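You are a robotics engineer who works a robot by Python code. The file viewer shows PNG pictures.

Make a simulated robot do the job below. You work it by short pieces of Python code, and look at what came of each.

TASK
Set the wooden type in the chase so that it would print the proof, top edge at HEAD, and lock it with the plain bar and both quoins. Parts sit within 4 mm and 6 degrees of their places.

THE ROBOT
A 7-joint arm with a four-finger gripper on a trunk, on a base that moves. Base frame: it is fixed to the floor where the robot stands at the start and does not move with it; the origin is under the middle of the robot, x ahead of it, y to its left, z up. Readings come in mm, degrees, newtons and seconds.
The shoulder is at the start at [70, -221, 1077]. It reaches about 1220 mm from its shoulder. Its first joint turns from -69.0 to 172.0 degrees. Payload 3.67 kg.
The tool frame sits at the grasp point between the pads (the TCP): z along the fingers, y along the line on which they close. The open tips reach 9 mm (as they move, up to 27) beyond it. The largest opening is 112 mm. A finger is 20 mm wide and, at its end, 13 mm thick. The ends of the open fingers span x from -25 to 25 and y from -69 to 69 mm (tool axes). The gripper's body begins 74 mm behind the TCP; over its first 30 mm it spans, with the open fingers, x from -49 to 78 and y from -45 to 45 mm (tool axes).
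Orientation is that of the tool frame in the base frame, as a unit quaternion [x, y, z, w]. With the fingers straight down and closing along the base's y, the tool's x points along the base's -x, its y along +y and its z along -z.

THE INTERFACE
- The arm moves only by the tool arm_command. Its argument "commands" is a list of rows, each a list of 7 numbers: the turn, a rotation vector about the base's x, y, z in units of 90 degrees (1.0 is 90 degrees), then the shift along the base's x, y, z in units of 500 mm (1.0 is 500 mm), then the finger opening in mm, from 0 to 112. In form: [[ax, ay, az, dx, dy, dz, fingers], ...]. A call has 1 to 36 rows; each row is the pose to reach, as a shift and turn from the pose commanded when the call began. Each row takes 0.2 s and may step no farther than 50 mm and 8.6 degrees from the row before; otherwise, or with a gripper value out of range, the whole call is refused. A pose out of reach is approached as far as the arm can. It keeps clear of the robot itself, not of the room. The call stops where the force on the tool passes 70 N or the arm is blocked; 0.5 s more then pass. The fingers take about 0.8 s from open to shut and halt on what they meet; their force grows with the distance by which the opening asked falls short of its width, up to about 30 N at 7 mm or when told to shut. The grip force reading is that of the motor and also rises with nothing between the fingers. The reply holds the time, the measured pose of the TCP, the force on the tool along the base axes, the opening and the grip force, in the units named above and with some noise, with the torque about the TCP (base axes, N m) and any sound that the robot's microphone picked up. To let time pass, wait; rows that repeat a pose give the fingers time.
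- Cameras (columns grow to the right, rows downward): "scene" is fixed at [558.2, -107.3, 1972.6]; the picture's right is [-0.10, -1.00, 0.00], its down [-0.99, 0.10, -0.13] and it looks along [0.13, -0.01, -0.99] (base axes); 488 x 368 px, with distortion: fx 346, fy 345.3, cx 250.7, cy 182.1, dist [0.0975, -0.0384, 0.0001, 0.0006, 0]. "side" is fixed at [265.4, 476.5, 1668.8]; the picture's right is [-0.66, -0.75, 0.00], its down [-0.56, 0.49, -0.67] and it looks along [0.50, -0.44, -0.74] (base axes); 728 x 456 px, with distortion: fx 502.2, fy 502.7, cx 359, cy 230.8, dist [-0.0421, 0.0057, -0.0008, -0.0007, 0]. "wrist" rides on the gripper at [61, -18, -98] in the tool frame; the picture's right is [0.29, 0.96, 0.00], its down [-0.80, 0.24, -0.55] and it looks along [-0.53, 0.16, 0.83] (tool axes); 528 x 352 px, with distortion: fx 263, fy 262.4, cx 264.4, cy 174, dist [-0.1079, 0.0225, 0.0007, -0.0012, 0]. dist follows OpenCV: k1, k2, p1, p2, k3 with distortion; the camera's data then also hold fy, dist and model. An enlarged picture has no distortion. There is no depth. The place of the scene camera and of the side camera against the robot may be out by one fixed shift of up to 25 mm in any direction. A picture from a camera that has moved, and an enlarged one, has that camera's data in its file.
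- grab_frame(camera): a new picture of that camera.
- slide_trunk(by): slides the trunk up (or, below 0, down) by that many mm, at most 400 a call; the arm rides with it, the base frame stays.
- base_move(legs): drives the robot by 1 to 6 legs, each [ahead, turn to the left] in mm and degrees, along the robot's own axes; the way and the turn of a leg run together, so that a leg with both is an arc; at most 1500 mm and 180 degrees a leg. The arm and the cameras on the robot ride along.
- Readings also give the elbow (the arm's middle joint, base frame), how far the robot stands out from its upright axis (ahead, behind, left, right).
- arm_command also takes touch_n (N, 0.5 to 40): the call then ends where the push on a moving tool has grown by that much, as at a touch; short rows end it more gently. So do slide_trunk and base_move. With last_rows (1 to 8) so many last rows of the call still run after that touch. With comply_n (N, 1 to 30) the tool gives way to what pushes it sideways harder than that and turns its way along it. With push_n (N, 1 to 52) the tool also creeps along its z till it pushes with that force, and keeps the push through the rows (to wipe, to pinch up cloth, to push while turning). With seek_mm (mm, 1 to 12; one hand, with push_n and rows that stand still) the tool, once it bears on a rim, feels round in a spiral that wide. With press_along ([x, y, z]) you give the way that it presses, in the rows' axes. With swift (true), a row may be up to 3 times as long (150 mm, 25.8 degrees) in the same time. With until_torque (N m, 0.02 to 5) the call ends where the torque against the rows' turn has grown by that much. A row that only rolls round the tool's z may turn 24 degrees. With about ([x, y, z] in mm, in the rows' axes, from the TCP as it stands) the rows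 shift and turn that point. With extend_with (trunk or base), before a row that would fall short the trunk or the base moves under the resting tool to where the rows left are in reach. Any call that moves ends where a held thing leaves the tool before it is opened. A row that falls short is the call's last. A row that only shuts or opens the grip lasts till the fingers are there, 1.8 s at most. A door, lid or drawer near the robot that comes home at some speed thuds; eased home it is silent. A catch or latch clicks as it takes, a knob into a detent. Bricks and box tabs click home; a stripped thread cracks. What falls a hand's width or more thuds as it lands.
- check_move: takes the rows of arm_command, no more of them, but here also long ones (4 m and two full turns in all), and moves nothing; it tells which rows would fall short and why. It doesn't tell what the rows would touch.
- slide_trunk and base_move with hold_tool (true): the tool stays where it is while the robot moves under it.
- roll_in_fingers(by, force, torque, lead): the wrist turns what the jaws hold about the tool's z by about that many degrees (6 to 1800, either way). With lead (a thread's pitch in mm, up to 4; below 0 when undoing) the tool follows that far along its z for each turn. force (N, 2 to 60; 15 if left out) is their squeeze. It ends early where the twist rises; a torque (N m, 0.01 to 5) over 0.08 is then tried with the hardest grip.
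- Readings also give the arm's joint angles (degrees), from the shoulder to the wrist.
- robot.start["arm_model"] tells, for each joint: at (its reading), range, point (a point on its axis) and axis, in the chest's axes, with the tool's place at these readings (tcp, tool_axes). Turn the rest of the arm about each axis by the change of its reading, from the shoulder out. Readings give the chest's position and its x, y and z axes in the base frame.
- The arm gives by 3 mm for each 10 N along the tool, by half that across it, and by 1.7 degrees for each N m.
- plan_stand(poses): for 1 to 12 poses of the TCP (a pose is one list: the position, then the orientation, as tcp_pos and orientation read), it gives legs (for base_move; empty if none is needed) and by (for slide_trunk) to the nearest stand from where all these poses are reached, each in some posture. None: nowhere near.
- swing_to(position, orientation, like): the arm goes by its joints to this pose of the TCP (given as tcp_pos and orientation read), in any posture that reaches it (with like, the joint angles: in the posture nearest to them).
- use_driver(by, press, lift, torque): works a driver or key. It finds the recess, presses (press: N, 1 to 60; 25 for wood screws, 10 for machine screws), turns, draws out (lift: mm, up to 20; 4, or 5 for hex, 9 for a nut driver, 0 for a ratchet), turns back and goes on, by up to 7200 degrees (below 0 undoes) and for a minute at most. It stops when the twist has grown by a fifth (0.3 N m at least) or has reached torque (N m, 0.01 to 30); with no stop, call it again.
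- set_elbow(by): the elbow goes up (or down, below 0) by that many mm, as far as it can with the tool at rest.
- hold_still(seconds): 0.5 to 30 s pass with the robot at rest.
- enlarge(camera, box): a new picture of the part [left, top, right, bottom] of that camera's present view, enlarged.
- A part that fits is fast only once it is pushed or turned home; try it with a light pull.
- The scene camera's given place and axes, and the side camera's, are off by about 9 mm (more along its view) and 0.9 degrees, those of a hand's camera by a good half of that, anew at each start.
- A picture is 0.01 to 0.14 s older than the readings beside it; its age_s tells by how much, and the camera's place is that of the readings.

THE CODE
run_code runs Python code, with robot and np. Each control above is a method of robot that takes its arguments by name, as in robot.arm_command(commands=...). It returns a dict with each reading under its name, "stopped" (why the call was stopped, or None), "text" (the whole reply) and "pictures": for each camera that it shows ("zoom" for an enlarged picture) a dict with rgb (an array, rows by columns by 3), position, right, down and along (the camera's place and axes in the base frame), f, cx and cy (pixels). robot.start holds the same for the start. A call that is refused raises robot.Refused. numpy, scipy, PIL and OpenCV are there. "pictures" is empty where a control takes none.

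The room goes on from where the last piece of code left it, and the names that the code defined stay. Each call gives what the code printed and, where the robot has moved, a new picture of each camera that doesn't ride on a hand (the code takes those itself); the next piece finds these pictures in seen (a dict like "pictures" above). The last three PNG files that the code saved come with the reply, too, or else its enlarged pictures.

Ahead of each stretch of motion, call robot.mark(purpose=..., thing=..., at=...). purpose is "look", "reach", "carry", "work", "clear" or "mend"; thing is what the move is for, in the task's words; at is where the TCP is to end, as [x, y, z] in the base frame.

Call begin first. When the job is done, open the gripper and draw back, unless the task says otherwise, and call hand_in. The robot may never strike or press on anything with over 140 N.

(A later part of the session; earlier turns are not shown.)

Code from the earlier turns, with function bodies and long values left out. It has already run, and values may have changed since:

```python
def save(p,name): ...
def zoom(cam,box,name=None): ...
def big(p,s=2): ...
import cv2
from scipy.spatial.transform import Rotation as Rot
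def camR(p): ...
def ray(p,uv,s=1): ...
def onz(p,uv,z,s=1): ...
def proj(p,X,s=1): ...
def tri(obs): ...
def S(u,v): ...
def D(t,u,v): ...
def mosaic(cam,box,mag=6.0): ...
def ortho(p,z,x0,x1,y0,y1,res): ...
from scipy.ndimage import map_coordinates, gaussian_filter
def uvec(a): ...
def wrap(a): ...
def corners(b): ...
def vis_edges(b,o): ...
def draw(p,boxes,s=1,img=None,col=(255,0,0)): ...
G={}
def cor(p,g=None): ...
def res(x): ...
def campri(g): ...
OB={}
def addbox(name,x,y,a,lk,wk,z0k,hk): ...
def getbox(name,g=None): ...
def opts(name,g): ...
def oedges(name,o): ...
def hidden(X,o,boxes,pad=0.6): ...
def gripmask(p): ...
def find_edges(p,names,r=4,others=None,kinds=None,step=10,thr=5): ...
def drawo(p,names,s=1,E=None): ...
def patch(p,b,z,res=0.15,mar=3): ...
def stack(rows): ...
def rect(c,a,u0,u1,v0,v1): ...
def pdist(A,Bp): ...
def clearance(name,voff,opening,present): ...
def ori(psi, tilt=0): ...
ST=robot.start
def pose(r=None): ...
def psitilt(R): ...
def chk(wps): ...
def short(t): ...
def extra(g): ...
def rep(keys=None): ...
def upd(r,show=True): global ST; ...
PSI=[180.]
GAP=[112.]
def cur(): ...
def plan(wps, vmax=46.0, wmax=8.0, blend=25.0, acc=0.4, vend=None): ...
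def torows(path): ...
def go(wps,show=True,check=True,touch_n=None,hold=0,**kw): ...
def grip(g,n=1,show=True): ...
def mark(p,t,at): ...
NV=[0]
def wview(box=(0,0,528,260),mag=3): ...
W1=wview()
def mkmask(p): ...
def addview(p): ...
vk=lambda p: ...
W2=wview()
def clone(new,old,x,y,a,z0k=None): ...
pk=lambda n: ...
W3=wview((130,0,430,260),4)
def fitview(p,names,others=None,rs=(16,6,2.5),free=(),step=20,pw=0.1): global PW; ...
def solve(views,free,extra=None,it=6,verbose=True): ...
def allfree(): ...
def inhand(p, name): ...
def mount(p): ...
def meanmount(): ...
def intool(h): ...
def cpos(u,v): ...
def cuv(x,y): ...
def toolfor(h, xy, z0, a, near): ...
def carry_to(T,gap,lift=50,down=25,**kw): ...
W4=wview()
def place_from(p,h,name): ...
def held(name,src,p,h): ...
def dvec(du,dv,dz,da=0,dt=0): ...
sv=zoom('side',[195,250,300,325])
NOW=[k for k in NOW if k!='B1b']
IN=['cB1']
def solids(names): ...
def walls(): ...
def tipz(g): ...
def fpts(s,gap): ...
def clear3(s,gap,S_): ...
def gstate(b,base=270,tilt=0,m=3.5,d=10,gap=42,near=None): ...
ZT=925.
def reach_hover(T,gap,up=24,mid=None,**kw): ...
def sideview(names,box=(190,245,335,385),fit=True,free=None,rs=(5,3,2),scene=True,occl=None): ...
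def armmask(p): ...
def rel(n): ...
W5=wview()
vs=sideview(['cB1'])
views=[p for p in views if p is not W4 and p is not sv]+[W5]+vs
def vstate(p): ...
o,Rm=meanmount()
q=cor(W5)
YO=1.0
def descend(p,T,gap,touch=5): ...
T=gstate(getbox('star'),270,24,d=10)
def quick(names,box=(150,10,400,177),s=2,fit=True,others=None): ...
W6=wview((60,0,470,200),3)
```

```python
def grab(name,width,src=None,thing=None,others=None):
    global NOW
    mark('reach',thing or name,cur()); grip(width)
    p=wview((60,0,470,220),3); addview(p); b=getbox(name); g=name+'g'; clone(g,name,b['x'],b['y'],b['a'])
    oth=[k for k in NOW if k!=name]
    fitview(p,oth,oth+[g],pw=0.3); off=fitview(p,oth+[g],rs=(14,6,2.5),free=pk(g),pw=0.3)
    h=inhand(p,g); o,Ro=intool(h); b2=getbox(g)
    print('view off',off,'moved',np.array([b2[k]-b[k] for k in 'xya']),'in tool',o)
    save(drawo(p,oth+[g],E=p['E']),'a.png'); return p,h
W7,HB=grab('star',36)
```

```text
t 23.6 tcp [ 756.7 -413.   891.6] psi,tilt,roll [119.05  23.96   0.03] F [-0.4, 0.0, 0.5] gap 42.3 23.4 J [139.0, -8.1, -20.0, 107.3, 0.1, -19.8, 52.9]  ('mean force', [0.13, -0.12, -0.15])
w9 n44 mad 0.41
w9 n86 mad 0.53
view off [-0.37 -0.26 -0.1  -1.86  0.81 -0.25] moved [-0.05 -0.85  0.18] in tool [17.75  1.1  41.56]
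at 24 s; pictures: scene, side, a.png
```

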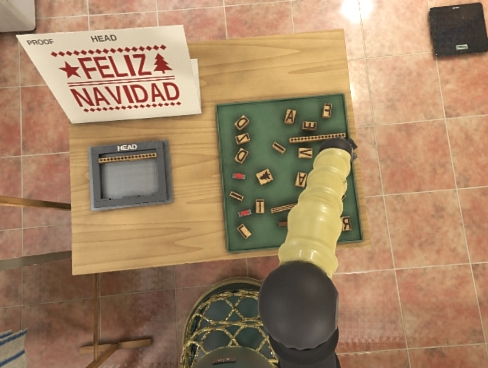

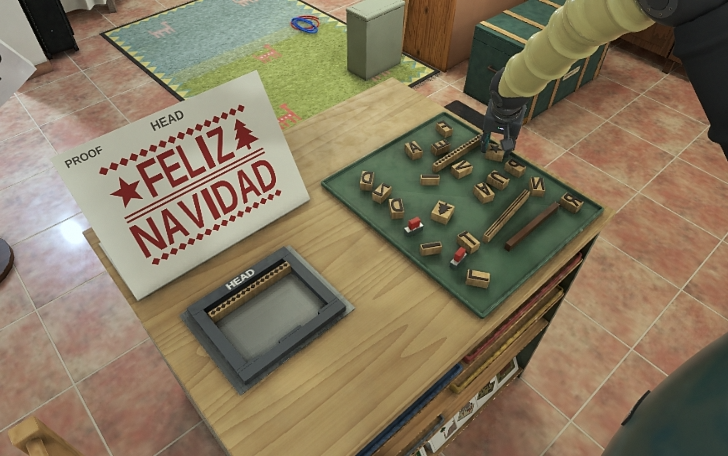

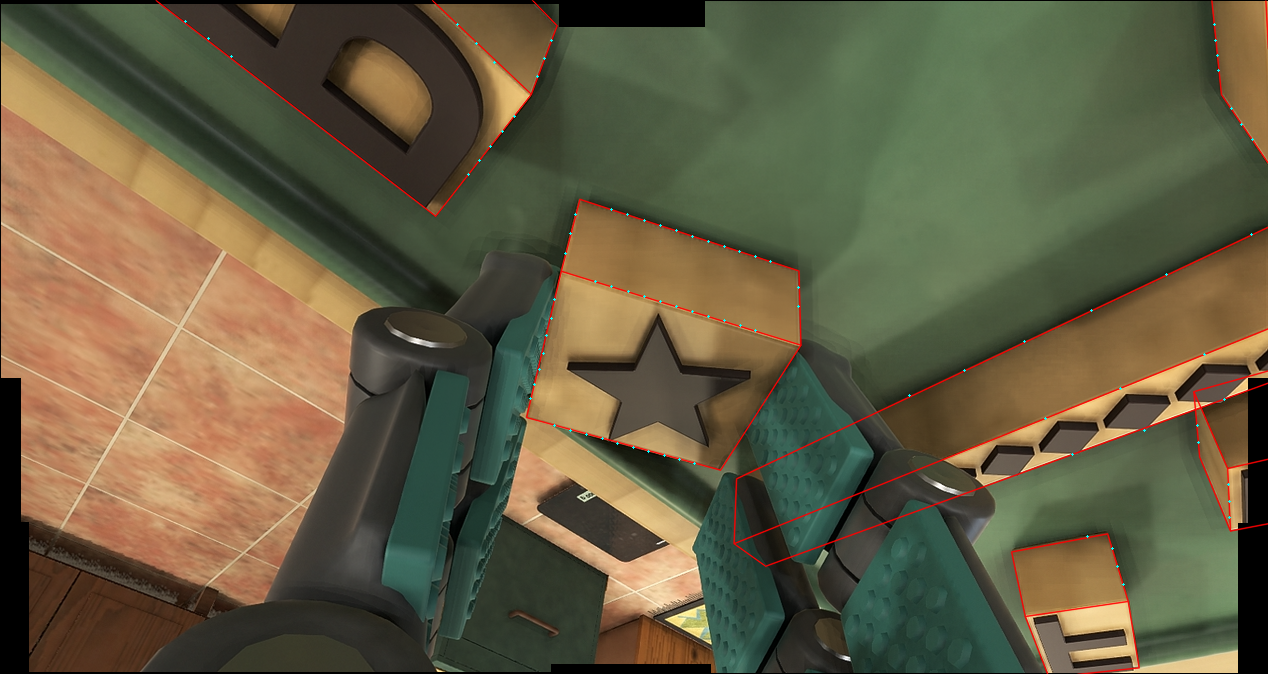

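```python
U1=5.8
NOW.remove('star')
T,ro=toolfor(HB,cpos(U1,-G['Cw']/2+G['w','star']/2+3.5),G['zin']+21,G['C','a'],270); print(T,ro)
mark('carry','star',T); carry_to(T,36,lift=48,down=18)
def lookchase(h,src,names,box=(0,0,528,260),rs=(14,6,2.5),sidecam=True):
    p=wview(box); addview(p); held('h',src,p,h)
    o=fitview(p,names,names+['h'],rs=rs,pw=0.3); tl=held('h',src,p,h); print('view off',o,'tilt',tl); print('wrist:',rel('h'))
    save(drawo(p,names+['h'],E=p['E']),'a.png'); return p
W8=lookchase(HB,'star',['C','cB1'])
```

```text
[762.57 200.62 909.98 270.87  23.67] 0.1307452342426712
t 28.9 tcp [763.2 199.9 907.3] psi,tilt,roll [270.73  24.08   0.09] F [0.1, -0.4, -0.2] gap 42.3 23.1 J [119.6, 7.3, 52.6, 88.1, -38.4, -42.5, -39.3] 
w10 n58 mad 0.71
view off [ 0.08 -0.02  0.03  2.41  2.13 -0.47] tilt [0.22 0.14]
wrist: h u 7.23 v -68.94 (right -87.48 left -50.40) a -0.11 z 21.00
at 29 s; pictures: scene, side, a.png
```

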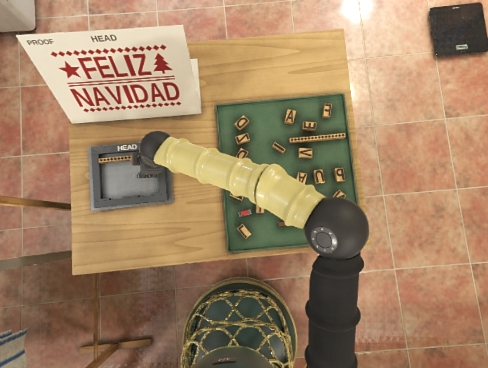

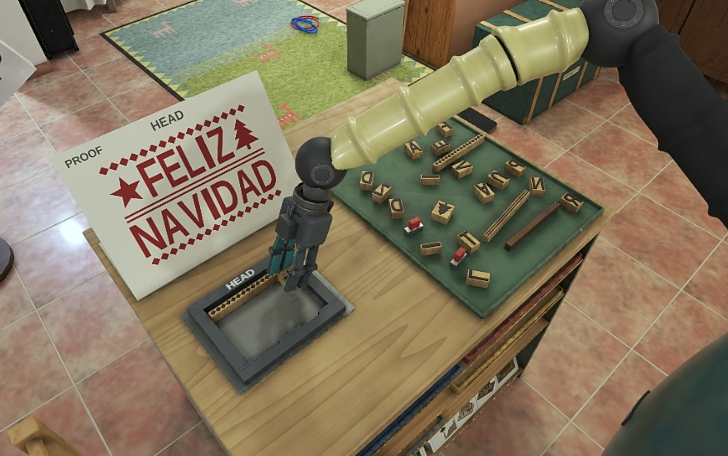

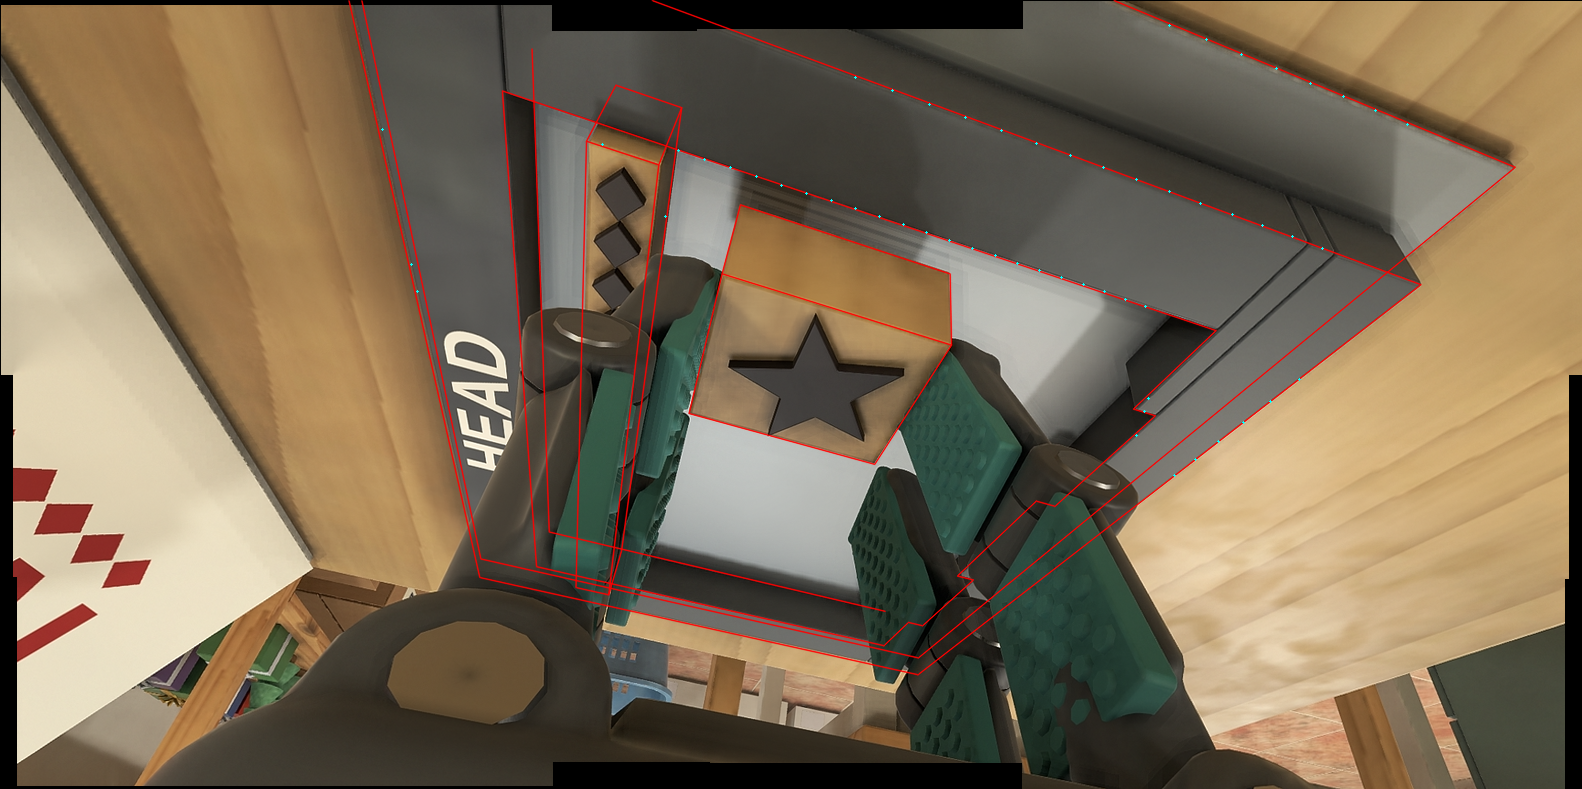

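```python
def rows_rel(ds,gap,touch=None,**kw):
    # ds: list of (du,dv,dz,da,dt) from the commanded pose, chase axes
    rows=[]; R=pose()[1]; ay=R.apply([0,1,0])
    for d in ds:
        d=list(d)+[0]*(5-len(d)); v=dvec(*d); rv=np.radians(v[3])*np.array([0,0,1.])-np.radians(v[4])*ay
        rows.append([float(x) for x in(*(rv/(np.pi/2)),*(v[:3]/500),gap)])
    GAP[0]=gap
    return upd(robot.arm_command(commands=rows,**({'touch_n':touch} if touch else {}),**kw))
def setdown(utar,vstop,gap,thing,over=1.3,zend=0.6,keep=2.8,touch=2.5):
    b=getbox('h'); u,v=cuv(b['x'],b['y']); g=v-b['w']/2-vstop; z=b['z0']-G['zin']; da=-((b['a']-G['C','a']+90)%180-90); du=utar-u
    dv0=keep-g; D=z-zend; n=int(np.ceil(D/5)); zs=np.linspace(0,D,n+1)[1:]
    ds=[(du,dv0,-min(z_,D-1.0),da) for z_ in zs]+[(du,dv0-s_,-D,da) for s_ in np.linspace(0,keep+over,4)[1:]]
    mark('carry',thing,cur()+dvec(*ds[-1])); print('du %.1f gap %.1f z %.1f da %.1f'%(du,g,z,da))
    return rows_rel(ds,gap,touch)
def mkmask(p):
    q=cor(p); t,R=p['tcp']; g=p['gap']; tz=tipz(g); m=np.zeros(p['rgb'].shape[:2],np.uint8); o,Rm=meanmount(); f=p['f']
    def fill(X):
        c=(np.array(X,float)+[0,YO,0]-o)@Rm.T; uv=c[:,:2]/c[:,2:]*f+[p['cx'],p['cy']]; cv2.fillConvexPoly(m,cv2.convexHull(np.clip(uv,-2e4,2e4).astype(np.int32)),1)
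    for s in(1,-1):
        for xs in((4.5,25.5),(-25.5,-4.5)):
            fill([(x,s*y,z) for x in xs for y,z in((g/2-0.3,tz+.5),(g/2+11,tz+1),(g/2+13.5,tz-6),(g/2+13.5,tz-45),(g/2-0.3,tz-45))])
            fill([(x+np.sign(x-np.mean(xs))*1.2,s*y,z) for x in xs for y,z in((g/2+16,tz-43),(g/2+3,tz-43),(g/2+20,tz-50),(g/2+18,tz-59),(g/2+1,tz-59))])
            fill([(x,s*y,z) for x in xs for y,z in((g/2+17,tz-58),(g/2+0.5,tz-56),(30,-72),(12,-70))])
    fill([(x,y,z) for x in(-30,27) for y in(-33,33) for z in(-75,-78)])
    m|=(p['rgb'].max(2)<1).astype(np.uint8); p['mask']=cv2.dilate(m,np.ones((9,9),np.uint8))>0
mkmask(W8); im=W8['rgb'].copy(); im[W8['mask']]=im[W8['mask']]//2+90; save(im,'b.png')
setdown(U1,-G['Cw']/2,36,'star')
W9=lookchase(HB,'star',['C','cB1'])
```

```text
du -1.4 gap 3.5 z 19.1 da 0.1
t 30.8 tcp [761.  197.3 890.2] psi,tilt,roll [270.73  24.08   0.09] F [-0.1, 0.7, -0.5] gap 42.3 23.6 J [118.8, 7.3, 51.7, 88.7, -38.8, -40.9, -39.5] STOP: stopped in row 7: the force on the tool changed by as much as was asked; the commanded pose now lies on the row's line, as far along as the tool got
w11 n94 mad 0.46
view off [-0.29 -0.09 -0.28  1.53  1.45 -2.42] tilt [0.01 0.57]
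wrist: h u 3.27 v -71.16 (right -89.69 left -52.62) a 0.08 z 0.75
at 31 s; pictures: scene, side, b.png, a.png
```

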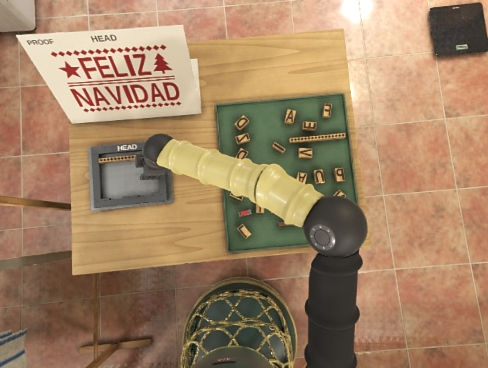

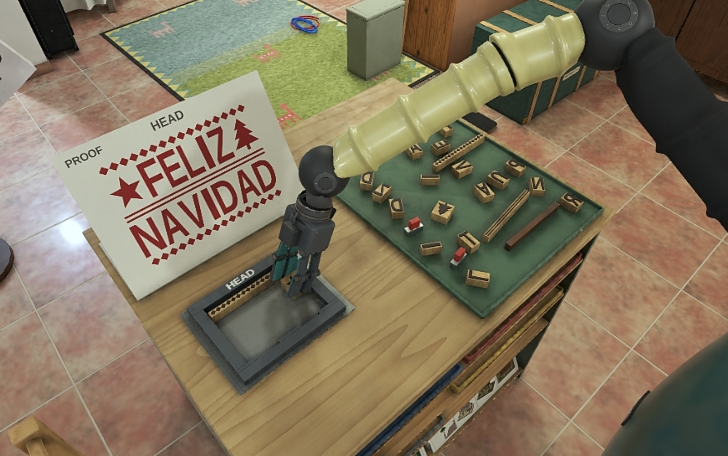

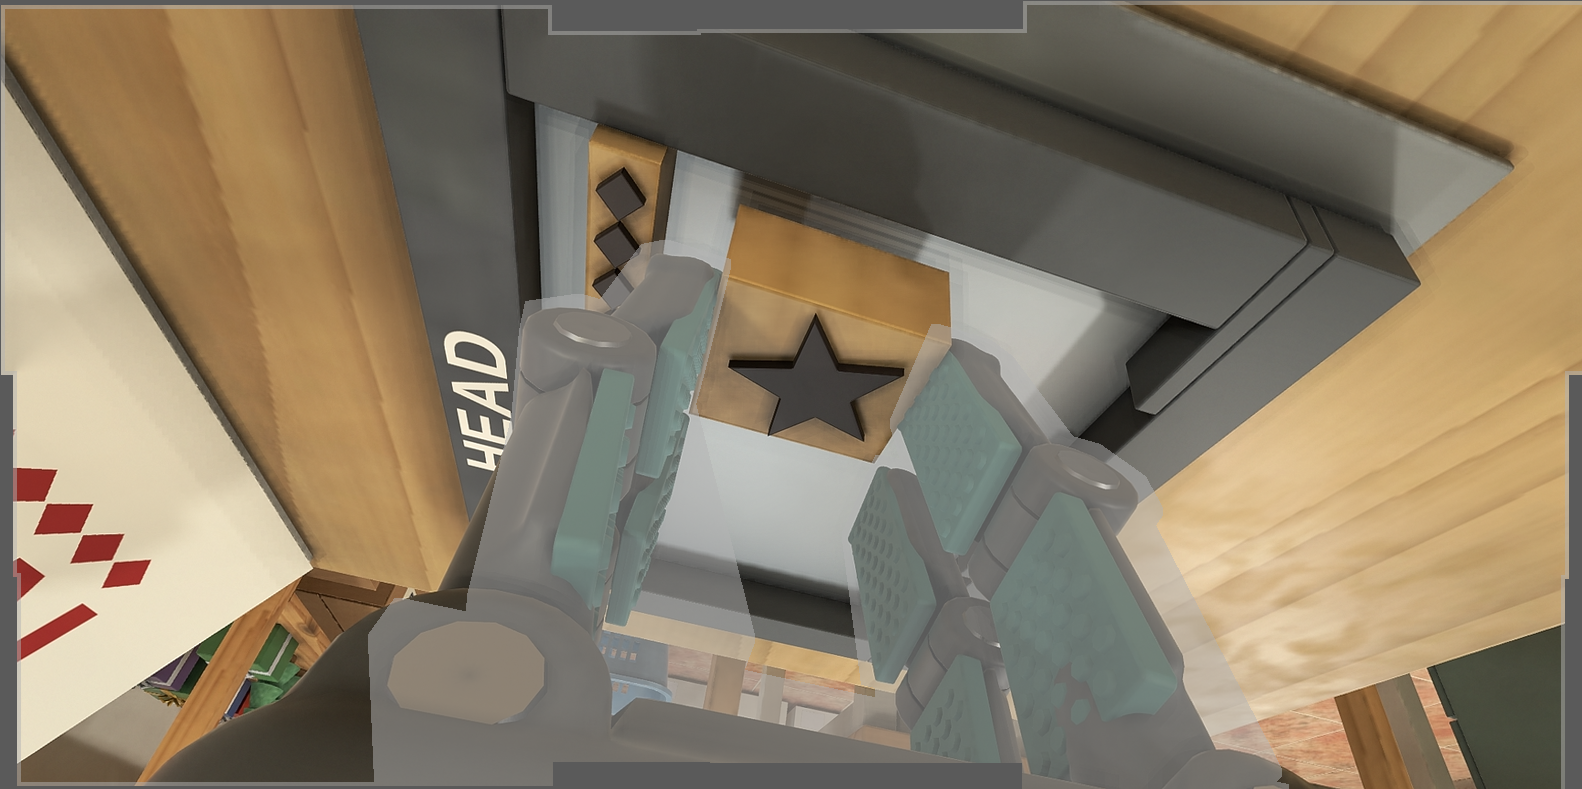

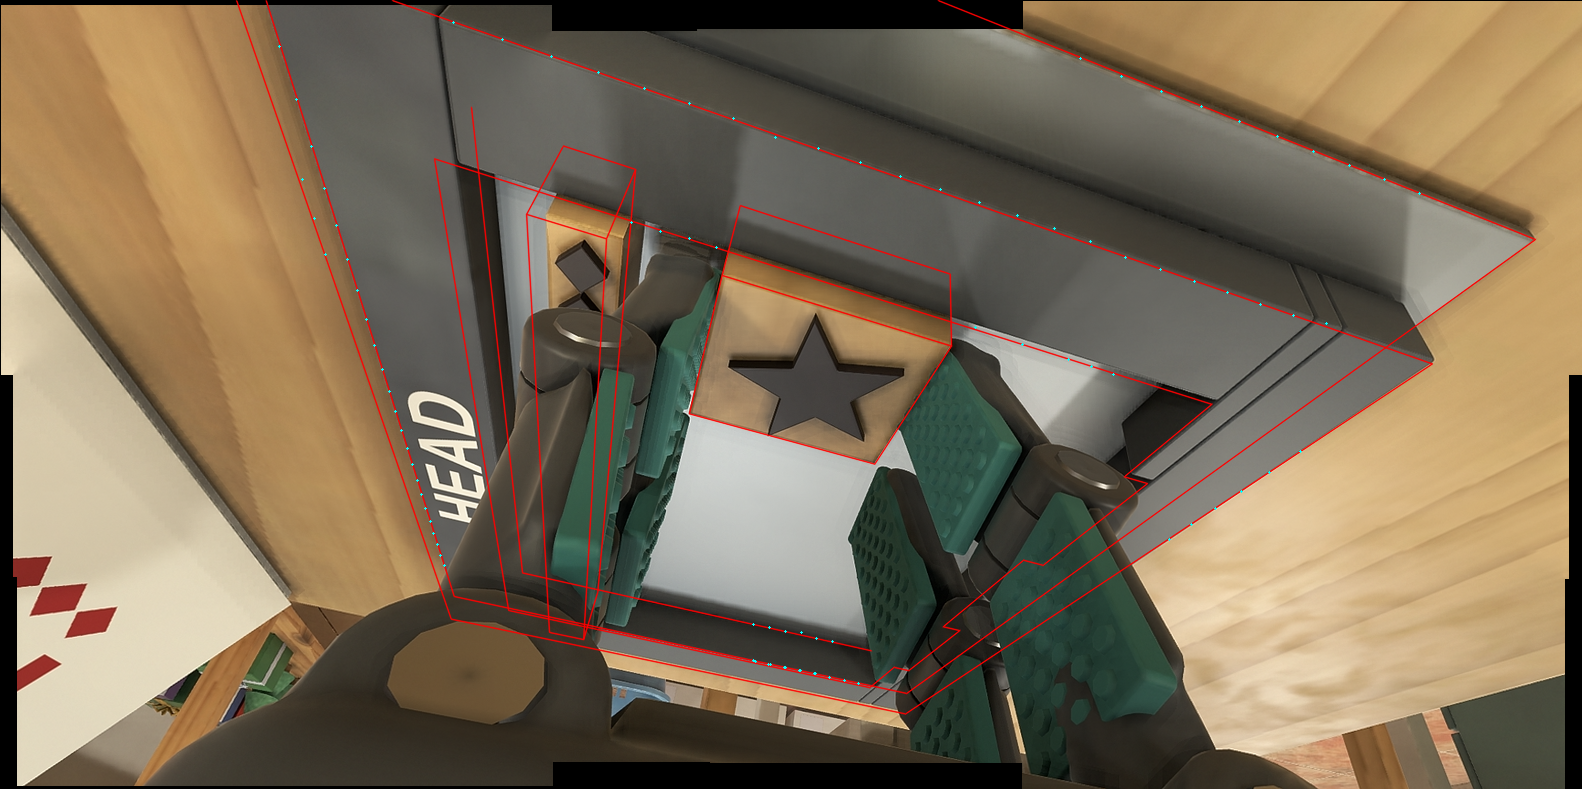

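```python
_oedges=oedges
def oedges(name,o):
    E=_oedges(name,o)
    if OB[name]['kind']=='chase': E=[e for e in E if not(e[2]=='c_plate' and e[0]==35) and e[2]!='c_bot']
    return E
_hidden=hidden
def hidden(X,o,boxes,pad=0.6):
    h=_hidden(X,o,boxes,pad)
    if X[:,1].mean()>100: h|=_hidden(X,o,[b for _,b in walls()],-0.3)
    return h
def coarse(p,names,others,rng=5.,zr=(-2,-1,0,1,2),init=(0,0,0)):
    for k,v in zip(vk(p),(0,0,0,*init)): G[k]=v
    q=cor(p); o=q['position']; XS=[];NS=[];PL=[]
    allb={n:getbox(n) for n in others if OB[n]['kind']=='box'}
    for name in names:
        P=opts(name,G); near=[b for n,b in allb.items() if n!=name]
        if ((P-o)@q['along']).max()<30: continue
        for i,j,t,fv in oedges(name,o):
            if t in('vert','c_plate') or (t=='vsil' and fv<0.15): continue
            m=max(2,int(np.linalg.norm(P[j]-P[i])/3)); X=P[i]+((np.arange(m)+.5)/m)[:,None]*(P[j]-P[i]); X=X[(X-o)@q['along']>40]
            if len(X)<2: continue
            c=proj(q,X); d=c[-1]-c[0]; d/=np.linalg.norm(d); nn=np.array([-d[1],d[0]]); isb=OB[name]['kind']=='box' and 'Q' not in name and 'bar' not in name
            if isb:
                ctr=P[:4].mean(0) if t in('top','sil') else P.mean(0); Xm=X[len(X)//2]; cc=proj(q,[Xm,Xm+0.02*(ctr-Xm)])
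                if nn@(cc[1]-cc[0])>0: nn=-nn
            Hh,Ww=p['mask'].shape; ok=(c[:,0]>5)&(c[:,0]<Ww-5)&(c[:,1]>5)&(c[:,1]<Hh-5)&~hidden(X,o,near); ci=np.clip(c.astype(int),0,[Ww-1,Hh-1]); ok&=~p['mask'][ci[:,1],ci[:,0]]
            XS.append(X[ok]); NS.append(np.tile(nn,(ok.sum(),1))); PL.append(np.full(ok.sum(),isb))
    X=np.vstack(XS);N=np.vstack(NS);PL=np.concatenate(PL)
    im=np.log(p['rgb'][...,0].astype(np.float32)+25); gx=gaussian_filter(im,1.8,order=(0,1)); gy=gaussian_filter(im,1.8,order=(1,0)); best=[]
    for dz in zr:
        for dx in np.arange(-rng,rng+.01,0.5):
            for dy in np.arange(-rng,rng+.01,0.5):
                c=np.clip(proj(q,X-[dx,dy,dz]).round().astype(int),0,[Ww-1,Hh-1]); g=gx[c[:,1],c[:,0]]*N[:,0]+gy[c[:,1],c[:,0]]*N[:,1]
                best.append((np.tanh(np.where(PL,np.maximum(-g,0),np.abs(g))/0.04).mean(),dx,dy,dz))
    b=max(best)
    for k,v in zip(vk(p)[3:],np.array(init)+b[1:]): G[k]=v
    return np.round(b,2)
CHOFF=np.array([2.4,1.8,-0.5])
def lookchase(h,src,names,box=(0,0,528,260),p=None):
    if p is None: p=wview(box); addview(p)
    G.update(zip(vk(p),(0,0,0,*CHOFF))); occ=list(names)
    if h is not None: held('h',src,p,h); occ+=['h']
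    c=coarse(p,names,occ,rng=4,init=CHOFF)
    if h is not None: held('h',src,p,h)
    o=fitview(p,names,occ,rs=(5,3,2.5),pw=0.5); print('coarse',c,'view off',o)
    if h is not None: tl=held('h',src,p,h); print('wrist:',rel('h'),'tilt',tl)
    save(drawo(p,occ,E=p['E']),'a.png'); return p
lookchase(HB,'star',['C','cB1'],p=W8); lookchase(HB,'star',['C','cB1'],p=W9);
```

```text
w10 n104 mad 0.35
coarse [0.76 0.5  0.   0.  ] view off [-0.01  0.06  0.09  2.37  1.74 -0.23]
wrist: h u 7.45 v -69.12 (right -87.66 left -50.58) a -0.17 z 21.36 tilt [0.3  0.22]
w11 n87 mad 0.42
coarse [ 0.75  1.   -1.    1.  ] view off [0.08 0.07 0.07 2.9  0.98 0.47]
wrist: h u 5.55 v -72.27 (right -90.81 left -53.74) a -0.28 z 2.97 tilt [0.16 0.2 ]
at 31 s; pictures: a.png
```

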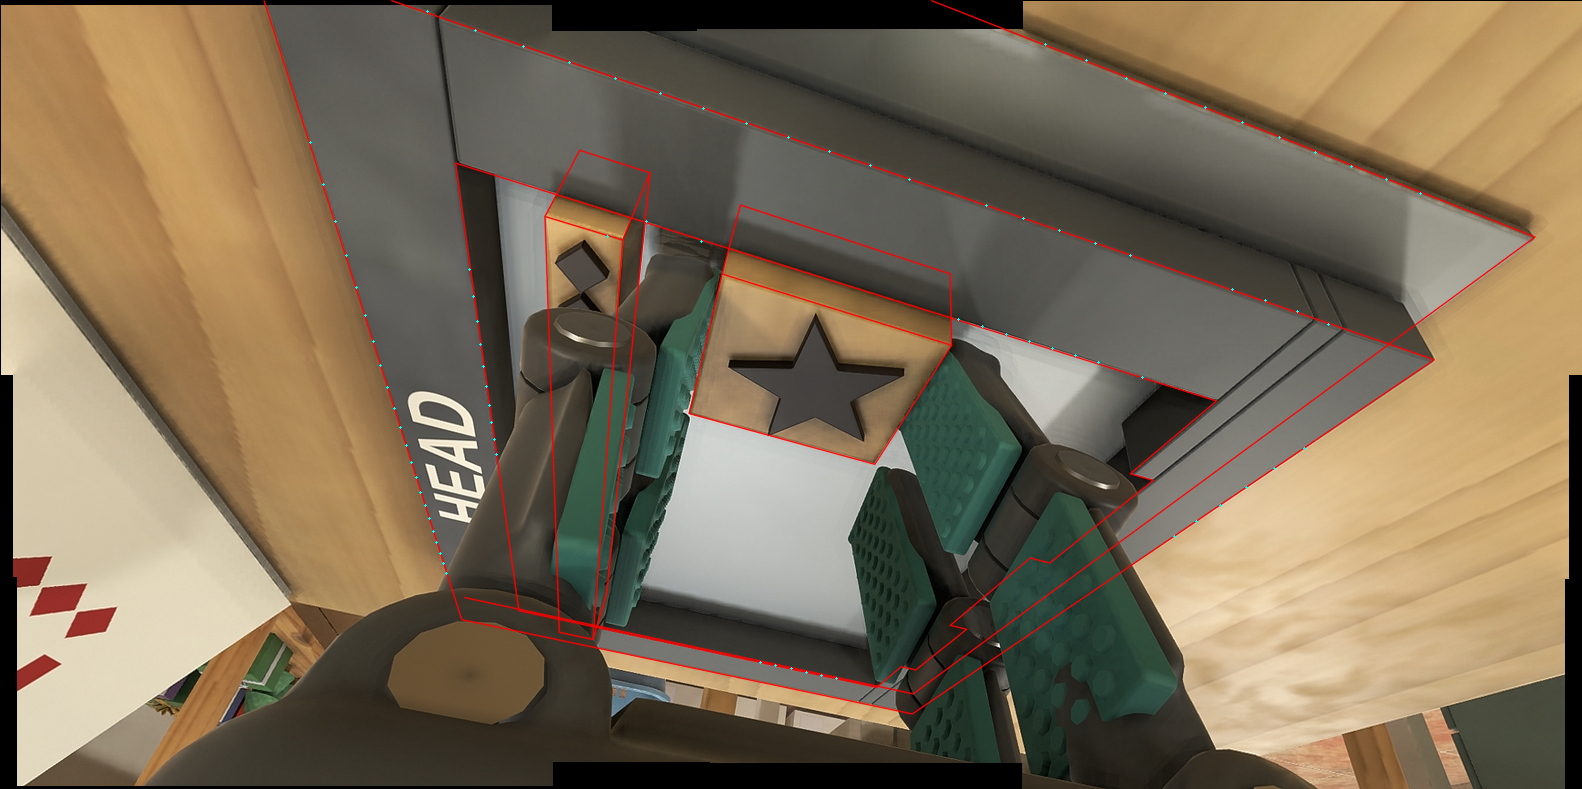

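```python
def rel(n):
    b=getbox(n); u,v=cuv(b['x'],b['y']); return '%s u %.2f v %.2f (right %.2f left %.2f) a %.2f z %.2f'%(n,u,v,v-b['w']/2,v+b['w']/2,(b['a']-G['C','a']+90)%180-90,b['z0']-G['zin'])
def release(name,src,thing,gap=47.5):
    b=getbox('h'); clone(name,src,b['x'],b['y'],b['a'],'zin'); IN.append(name); mark('clear',thing,cur()); grip(gap)
def hoverfit(name,pw=0.3):
    p=wview(); addview(p); c=coarse(p,NOW,NOW,rng=3); o=fitview(p,NOW,rs=(6,3,2.5),pw=pw)
    n=sum(e[0]==name for e in p['E']); print('coarse',c,'view off',o,'points on',name,n); save(drawo(p,NOW,E=p['E']),'a.png'); return p
def checkchase(names=None):
    names=names or IN; vs=sideview(names)
    for n in names: print(rel(n))
    save(drawo(vs[0],IN,1.5,vs[0]['E']),'b.png'); return vs
release('cstar','star','star')
T=gstate(getbox('F'),270,0,d=11); mark('reach','letter F',T); reach_hover(T,52)
Wh=hoverfit('F'); vs=checkchase()
```

```text
t 31.6 tcp [761.3 197.  890. ] psi,tilt,roll [270.73  24.08   0.09] F [0.5, 0.4, -0.5] gap 47.2 0.1 J [118.7, 7.3, 51.7, 88.7, -38.8, -41.0, -39.5]  ('mean force', [-0.28, -0.14, -0.45])
t 35.9 tcp [ 910.5 -371.   904.8] psi,tilt,roll [257.91   0.07   0.09] F [-0.2, 0.1, -0.7] gap 51.8 0.2 J [122.4, 31.2, 31.8, 71.6, -47.8, -66.5, -61.2] 
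w12 n129 mad 0.24
coarse [0.85 2.5  1.   1.  ] view off [ 0.08  0.   -0.03  2.5   1.57  0.82] points on F 29
si13 n104 mad 0.16; sc14 n64 mad 0.33
cB1 u 50.50 v -0.85 (right -90.74 left 89.03) a 0.70 z 0.00
cstar u 5.94 v -72.28 (right -90.81 left -53.74) a -0.15 z 0.00
at 36 s; pictures: scene, side, a.png, b.png
```

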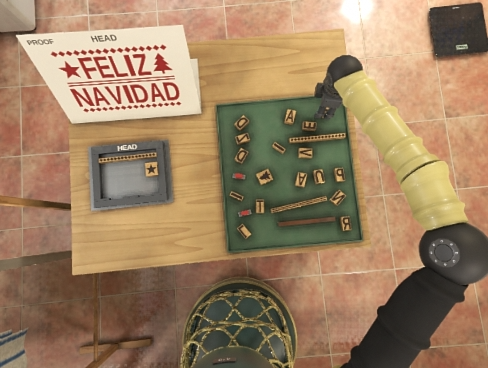

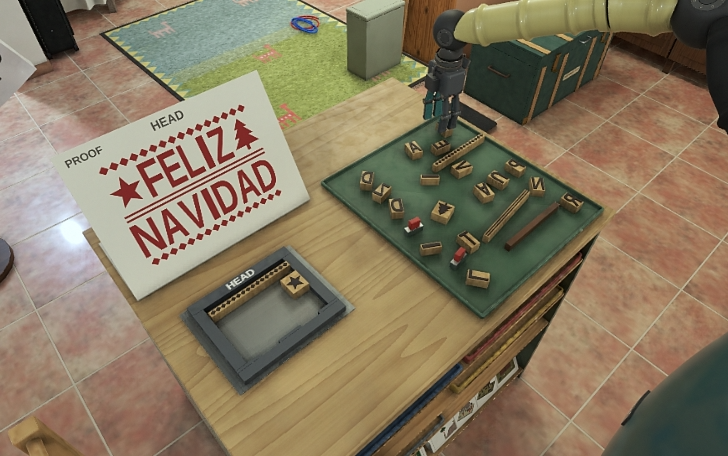

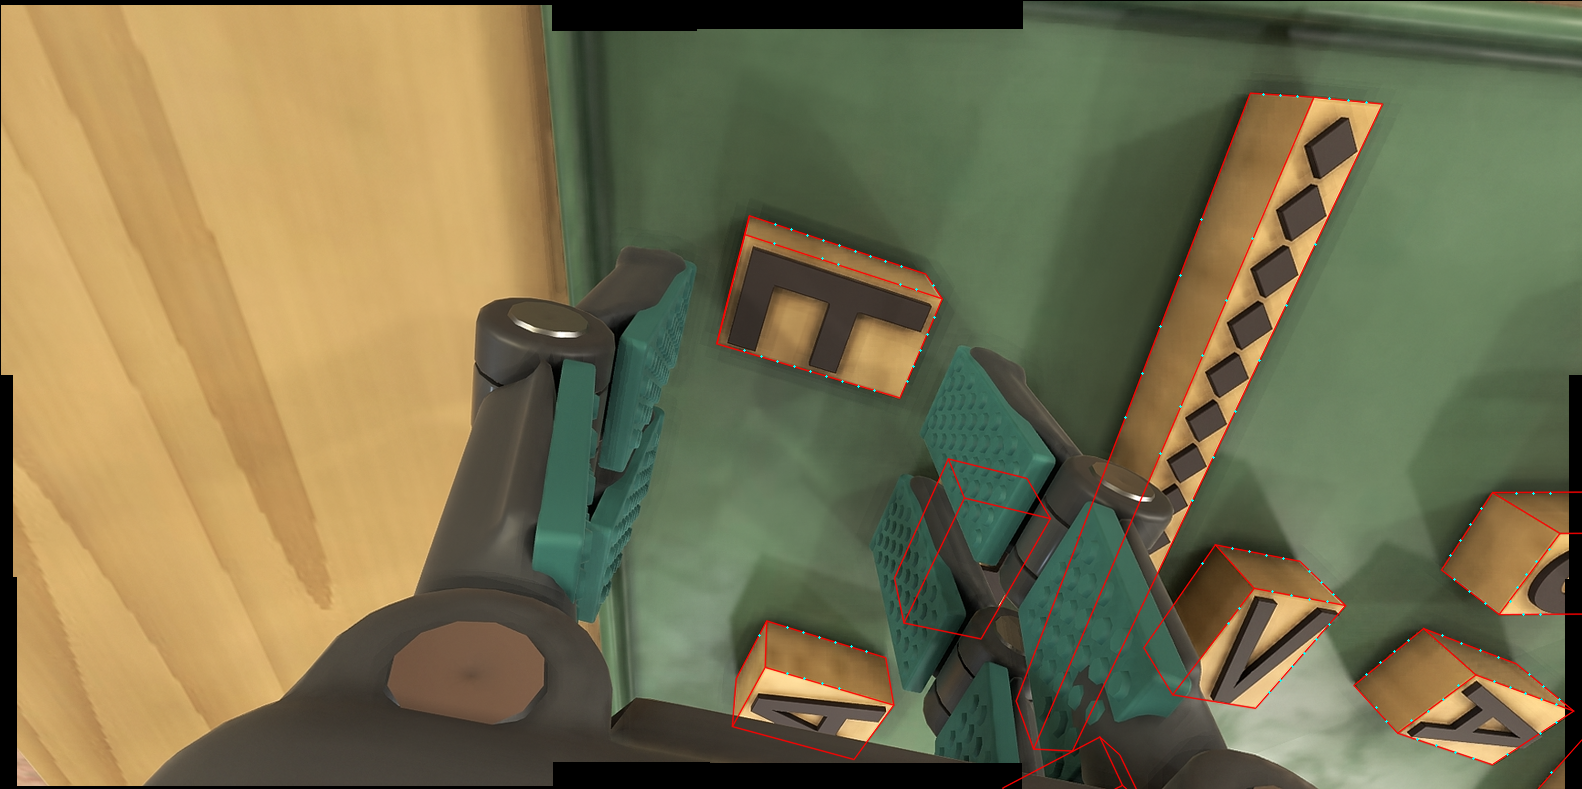

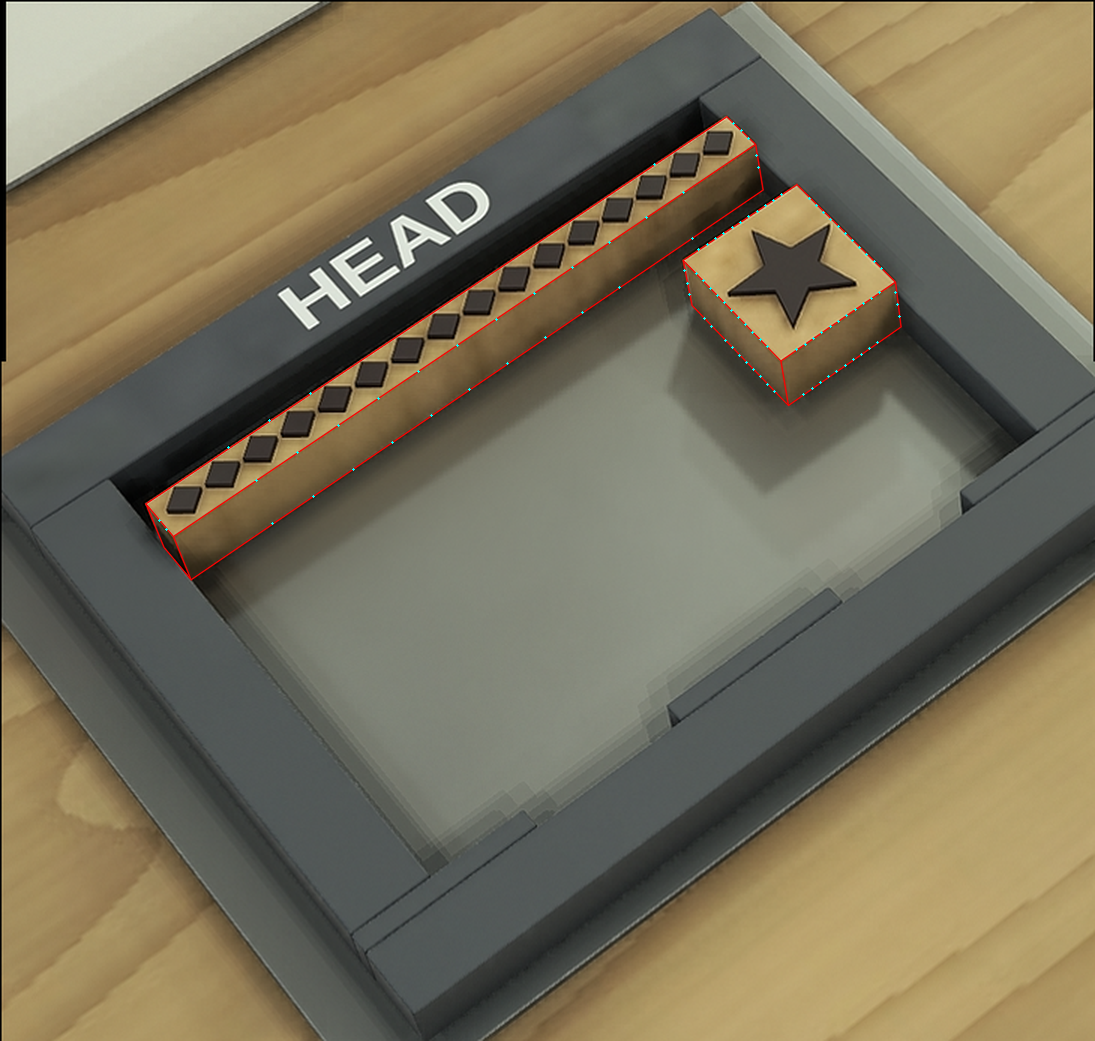

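```python
def voff(ps):
    d=np.array([0.55,2.05]); u=uvec(ps); return np.r_[d+d[0]*u+d[1]*np.array([-u[1],u[0]]),0.4,0,0]
def hoverfit(name,pw=0.3):
    p=wview(); addview(p); c=coarse(p,NOW,NOW,rng=3,init=voff(cur()[3])[:3]); o=fitview(p,NOW,rs=(6,3,2.5),pw=pw)
    n=sum(e[0]==name for e in p['E']); print('coarse',c,'view off',o,'points on',name,n); save(drawo(p,NOW,E=p['E']),'a.png'); return p
def grab(name,width,thing,T=None):
    # look before closing: the part must still lie between the fingers
    oth=[k for k in NOW if k!=name]
    p=wview((60,0,470,220),3); addview(p); coarse(p,NOW,NOW,rng=3,init=voff(cur()[3])[:3]); fitview(p,NOW,rs=(5,2.5),pw=0.3)
    n=sum(e[0]==name for e in p['E']); off=vstate(p)-T; off[3]=wrap(off[3]); print('before closing: points',n,'off',off)
    if n<10 or np.abs(off[:3]).max()>3: save(drawo(p,NOW,E=p['E']),'a.png'); raise RuntimeError('check')
    o0=[G[k] for k in vk(p)]; pos0=cor(p)['position']
    mark('reach',thing,cur()); grip(width)
    p=wview((60,0,470,220),3); addview(p); b=getbox(name); g=name+'g'; clone(g,name,b['x'],b['y'],b['a'])
    G.update(zip(vk(p)[3:],pos0-cor(p)['position']))
    fitview(p,oth,oth+[g],rs=(6,3),pw=0.3); off=fitview(p,oth+[g],rs=(14,6,2.5),free=pk(g),pw=0.3)
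    h=inhand(p,g); o,Ro=intool(h); b2=getbox(g)
    print('moved',np.array([b2[k]-b[k] for k in 'xya']),'in tool',o)
    save(drawo(p,oth+[g],E=p['E']),'c.png'); NOW.remove(name); return h
mark('reach','letter F',T); descend(Wh,T,52); HB=grab('F',36,'letter F',T)
```

```text
delta [ -2.12   0.21 -24.24  -0.36  -0.06]
t 37.6 tcp [ 906.9 -370.2  880.7] psi,tilt,roll [257.34  -0.41   0.04] F [-0.7, 1.2, -0.7] gap 51.8 0.0 J [121.4, 30.9, 30.9, 72.4, -48.2, -64.5, -60.1] 
w15 n76 mad 0.33
before closing: points 47 off [-0.43  1.09  0.28 -0.12 -0.34]
t 38.4 tcp [ 906.7 -370.   880.6] psi,tilt,roll [257.34  -0.41   0.04] F [0.1, 0.4, -0.2] gap 42.1 24.2 J [121.4, 30.9, 30.9, 72.5, -48.1, -64.5, -60.1]  ('mean force', [0.14, 0.1, -0.01])
w16 n32 mad 0.26
w16 n66 mad 0.35
moved [-1.2   0.54 -0.38] in tool [17.47  0.9  35.4 ]
at 38 s; pictures: scene, side, c.png
```

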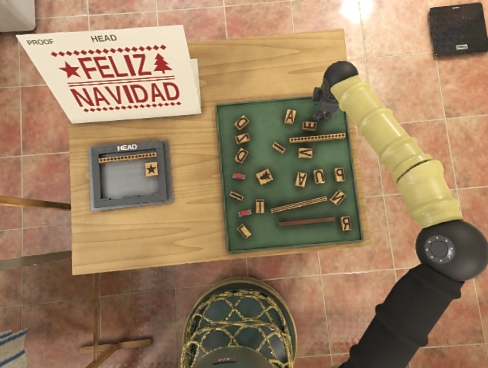

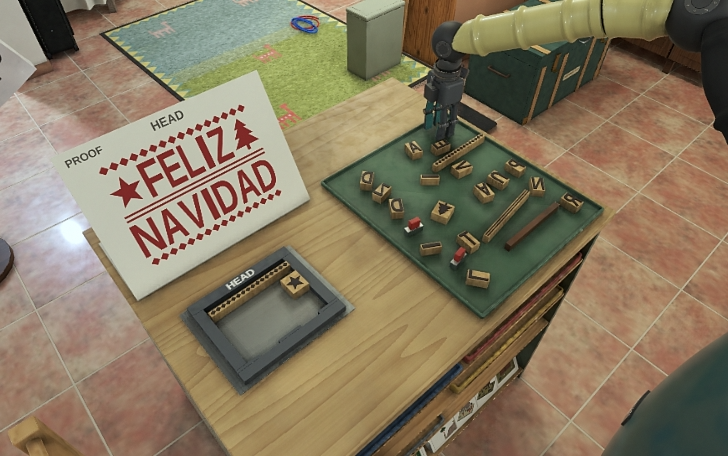

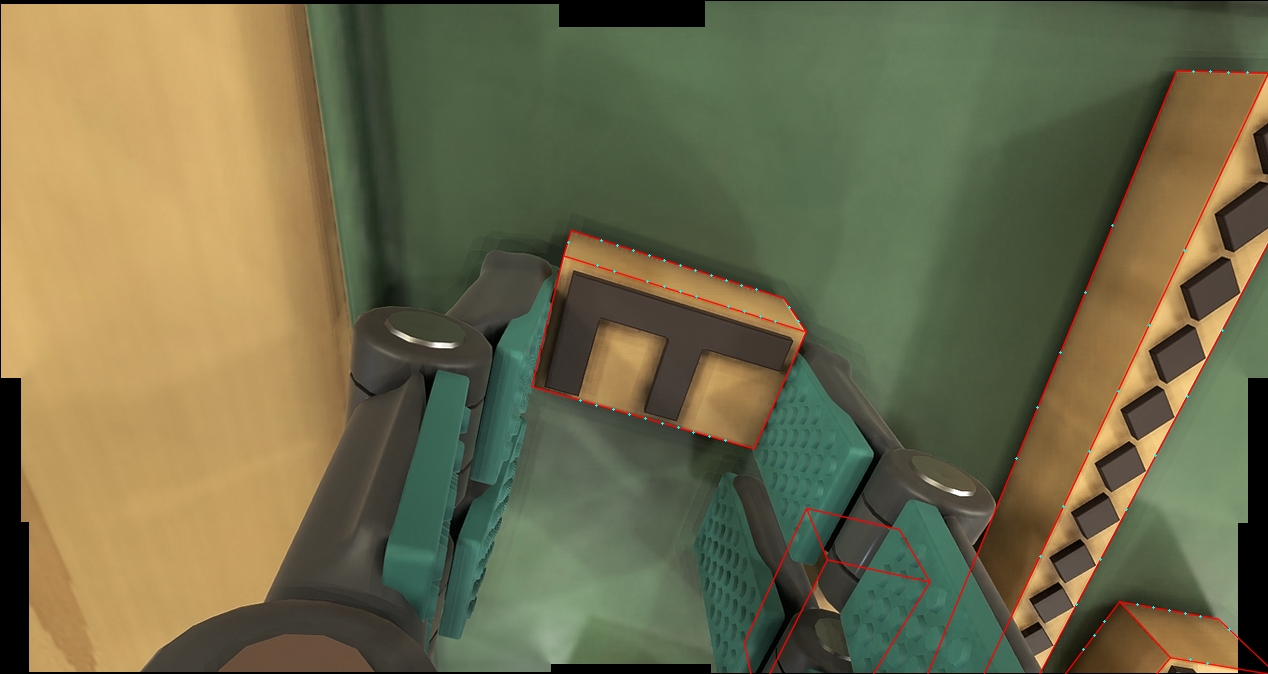

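```python
def left_of(n):
    C=np.array([cuv(*c[:2]) for c in corners(getbox(n))[:4]]); return float(np.sort(C[:,1])[-2:].mean())
def carry_letter(h,src,thing,utar,vstop,near=270,g=3.2,zh=27,gap=36,lift=48):
    w=G[OB[src]['k'][4]]; T,ro=toolfor(h,cpos(utar,vstop+w/2+g),G['zin']+zh,G['C','a'],near); T=T-voff(T[3]); print('target',T,'roll',round(ro,2))
    mark('carry',thing,T); carry_to(T,gap,lift=lift,down=18)
    return lookchase(h,src,['C']+IN)
vs_=left_of('cstar'); Wc=carry_letter(HB,'F','letter F',U1,vs_)
```

```text
target [759.1  247.07 905.72 270.89  -0.25] roll 0.16
t 42.9 tcp [761.8 249.7 905.1] psi,tilt,roll [270.57  -0.16   0.16] F [0.0, -0.5, 0.4] gap 42.1 23.4 J [122.1, -9.6, 47.9, 74.8, -40.4, -61.9, -32.2] 
w17 n113 mad 0.46
coarse [0.83 1.5  1.   0.  ] view off [-0.03  0.23  0.    2.94  2.7  -0.05]
wrist: h u 7.71 v -37.77 (right -49.28 left -26.26) a -0.29 z 25.17 tilt [0.27 0.04]
at 43 s; pictures: scene, side, a.png
```

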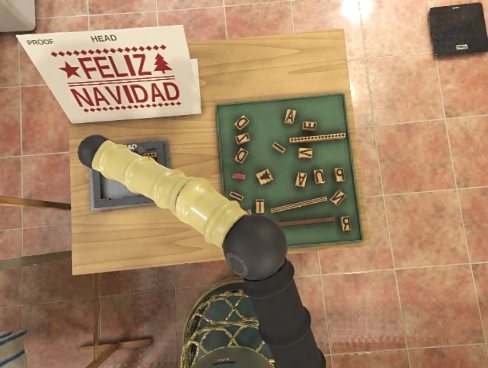

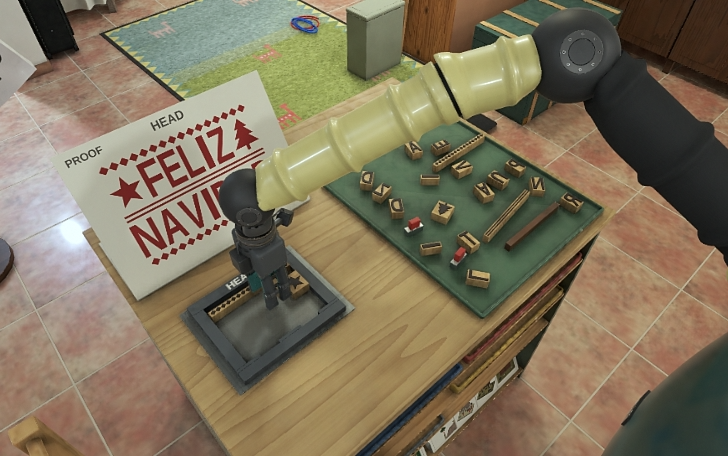

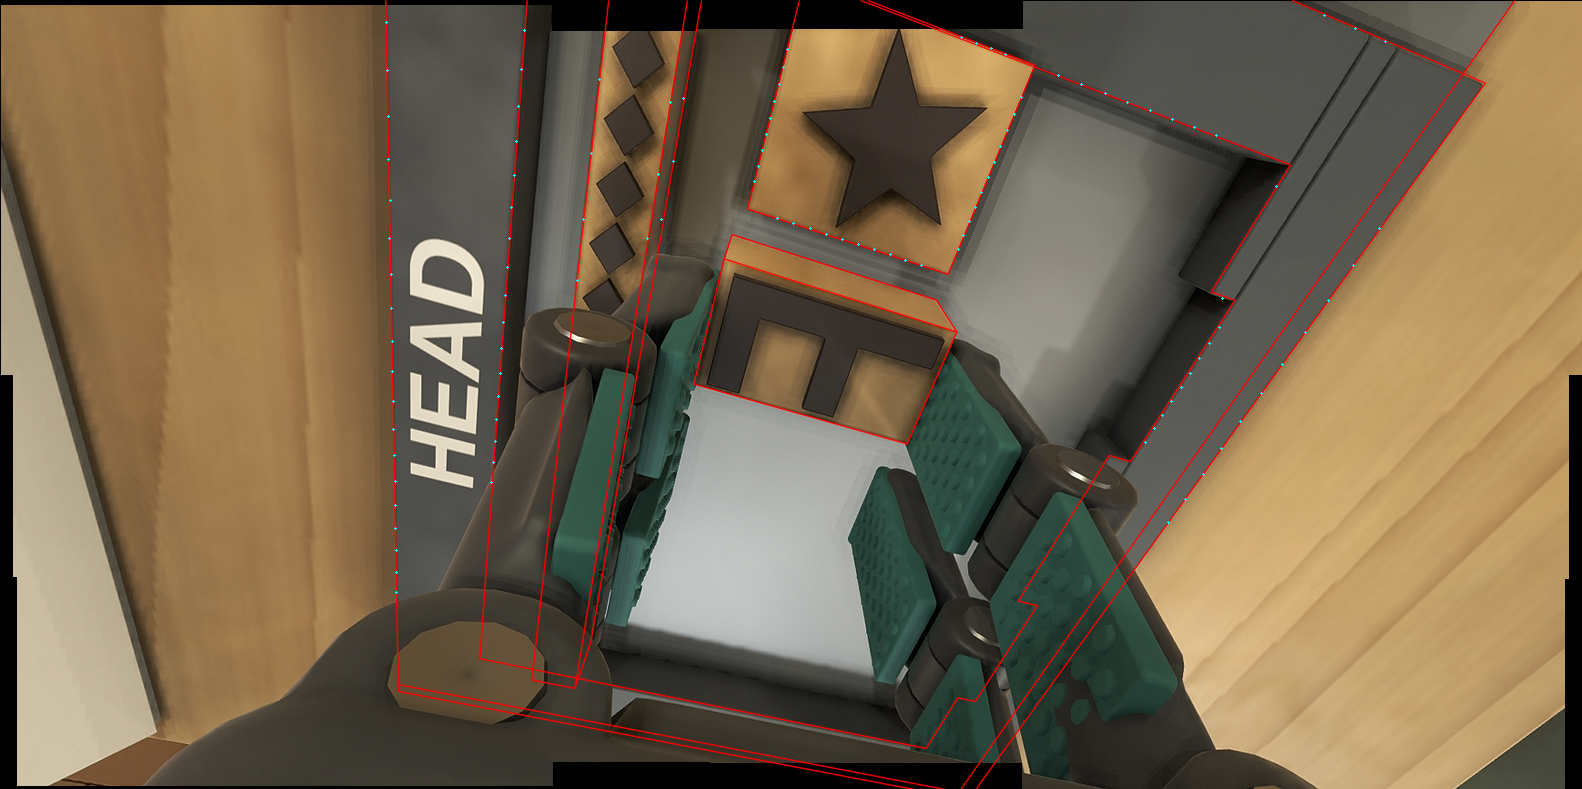

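```python
setdown(U1,vs_,36,'letter F',zend=0.3)
Wc=lookchase(HB,'F',['C']+IN)
```

```text
du -1.9 gap 4.5 z 25.2 da 0.3
t 44.9 tcp [757.2 244.4 881.7] psi,tilt,roll [271.13  -0.16   0.  ] F [0.2, 1.7, 0.2] gap 42.1 23.4 J [121.3, -9.6, 46.9, 76.2, -40.9, -59.8, -32.1] STOP: stopped in row 7: the force on the tool changed by as much as was asked; the commanded pose now lies on the row's line, as far along as the tool got
w18 n105 mad 0.57
coarse [ 0.77 -0.5   0.    2.  ] view off [-0.02  0.15  0.05  1.73  1.61  1.33]
wrist: h u 4.16 v -42.39 (right -53.90 left -30.88) a 0.18 z 2.38 tilt [0.22 0.04]
at 45 s; pictures: scene, side, a.png
```

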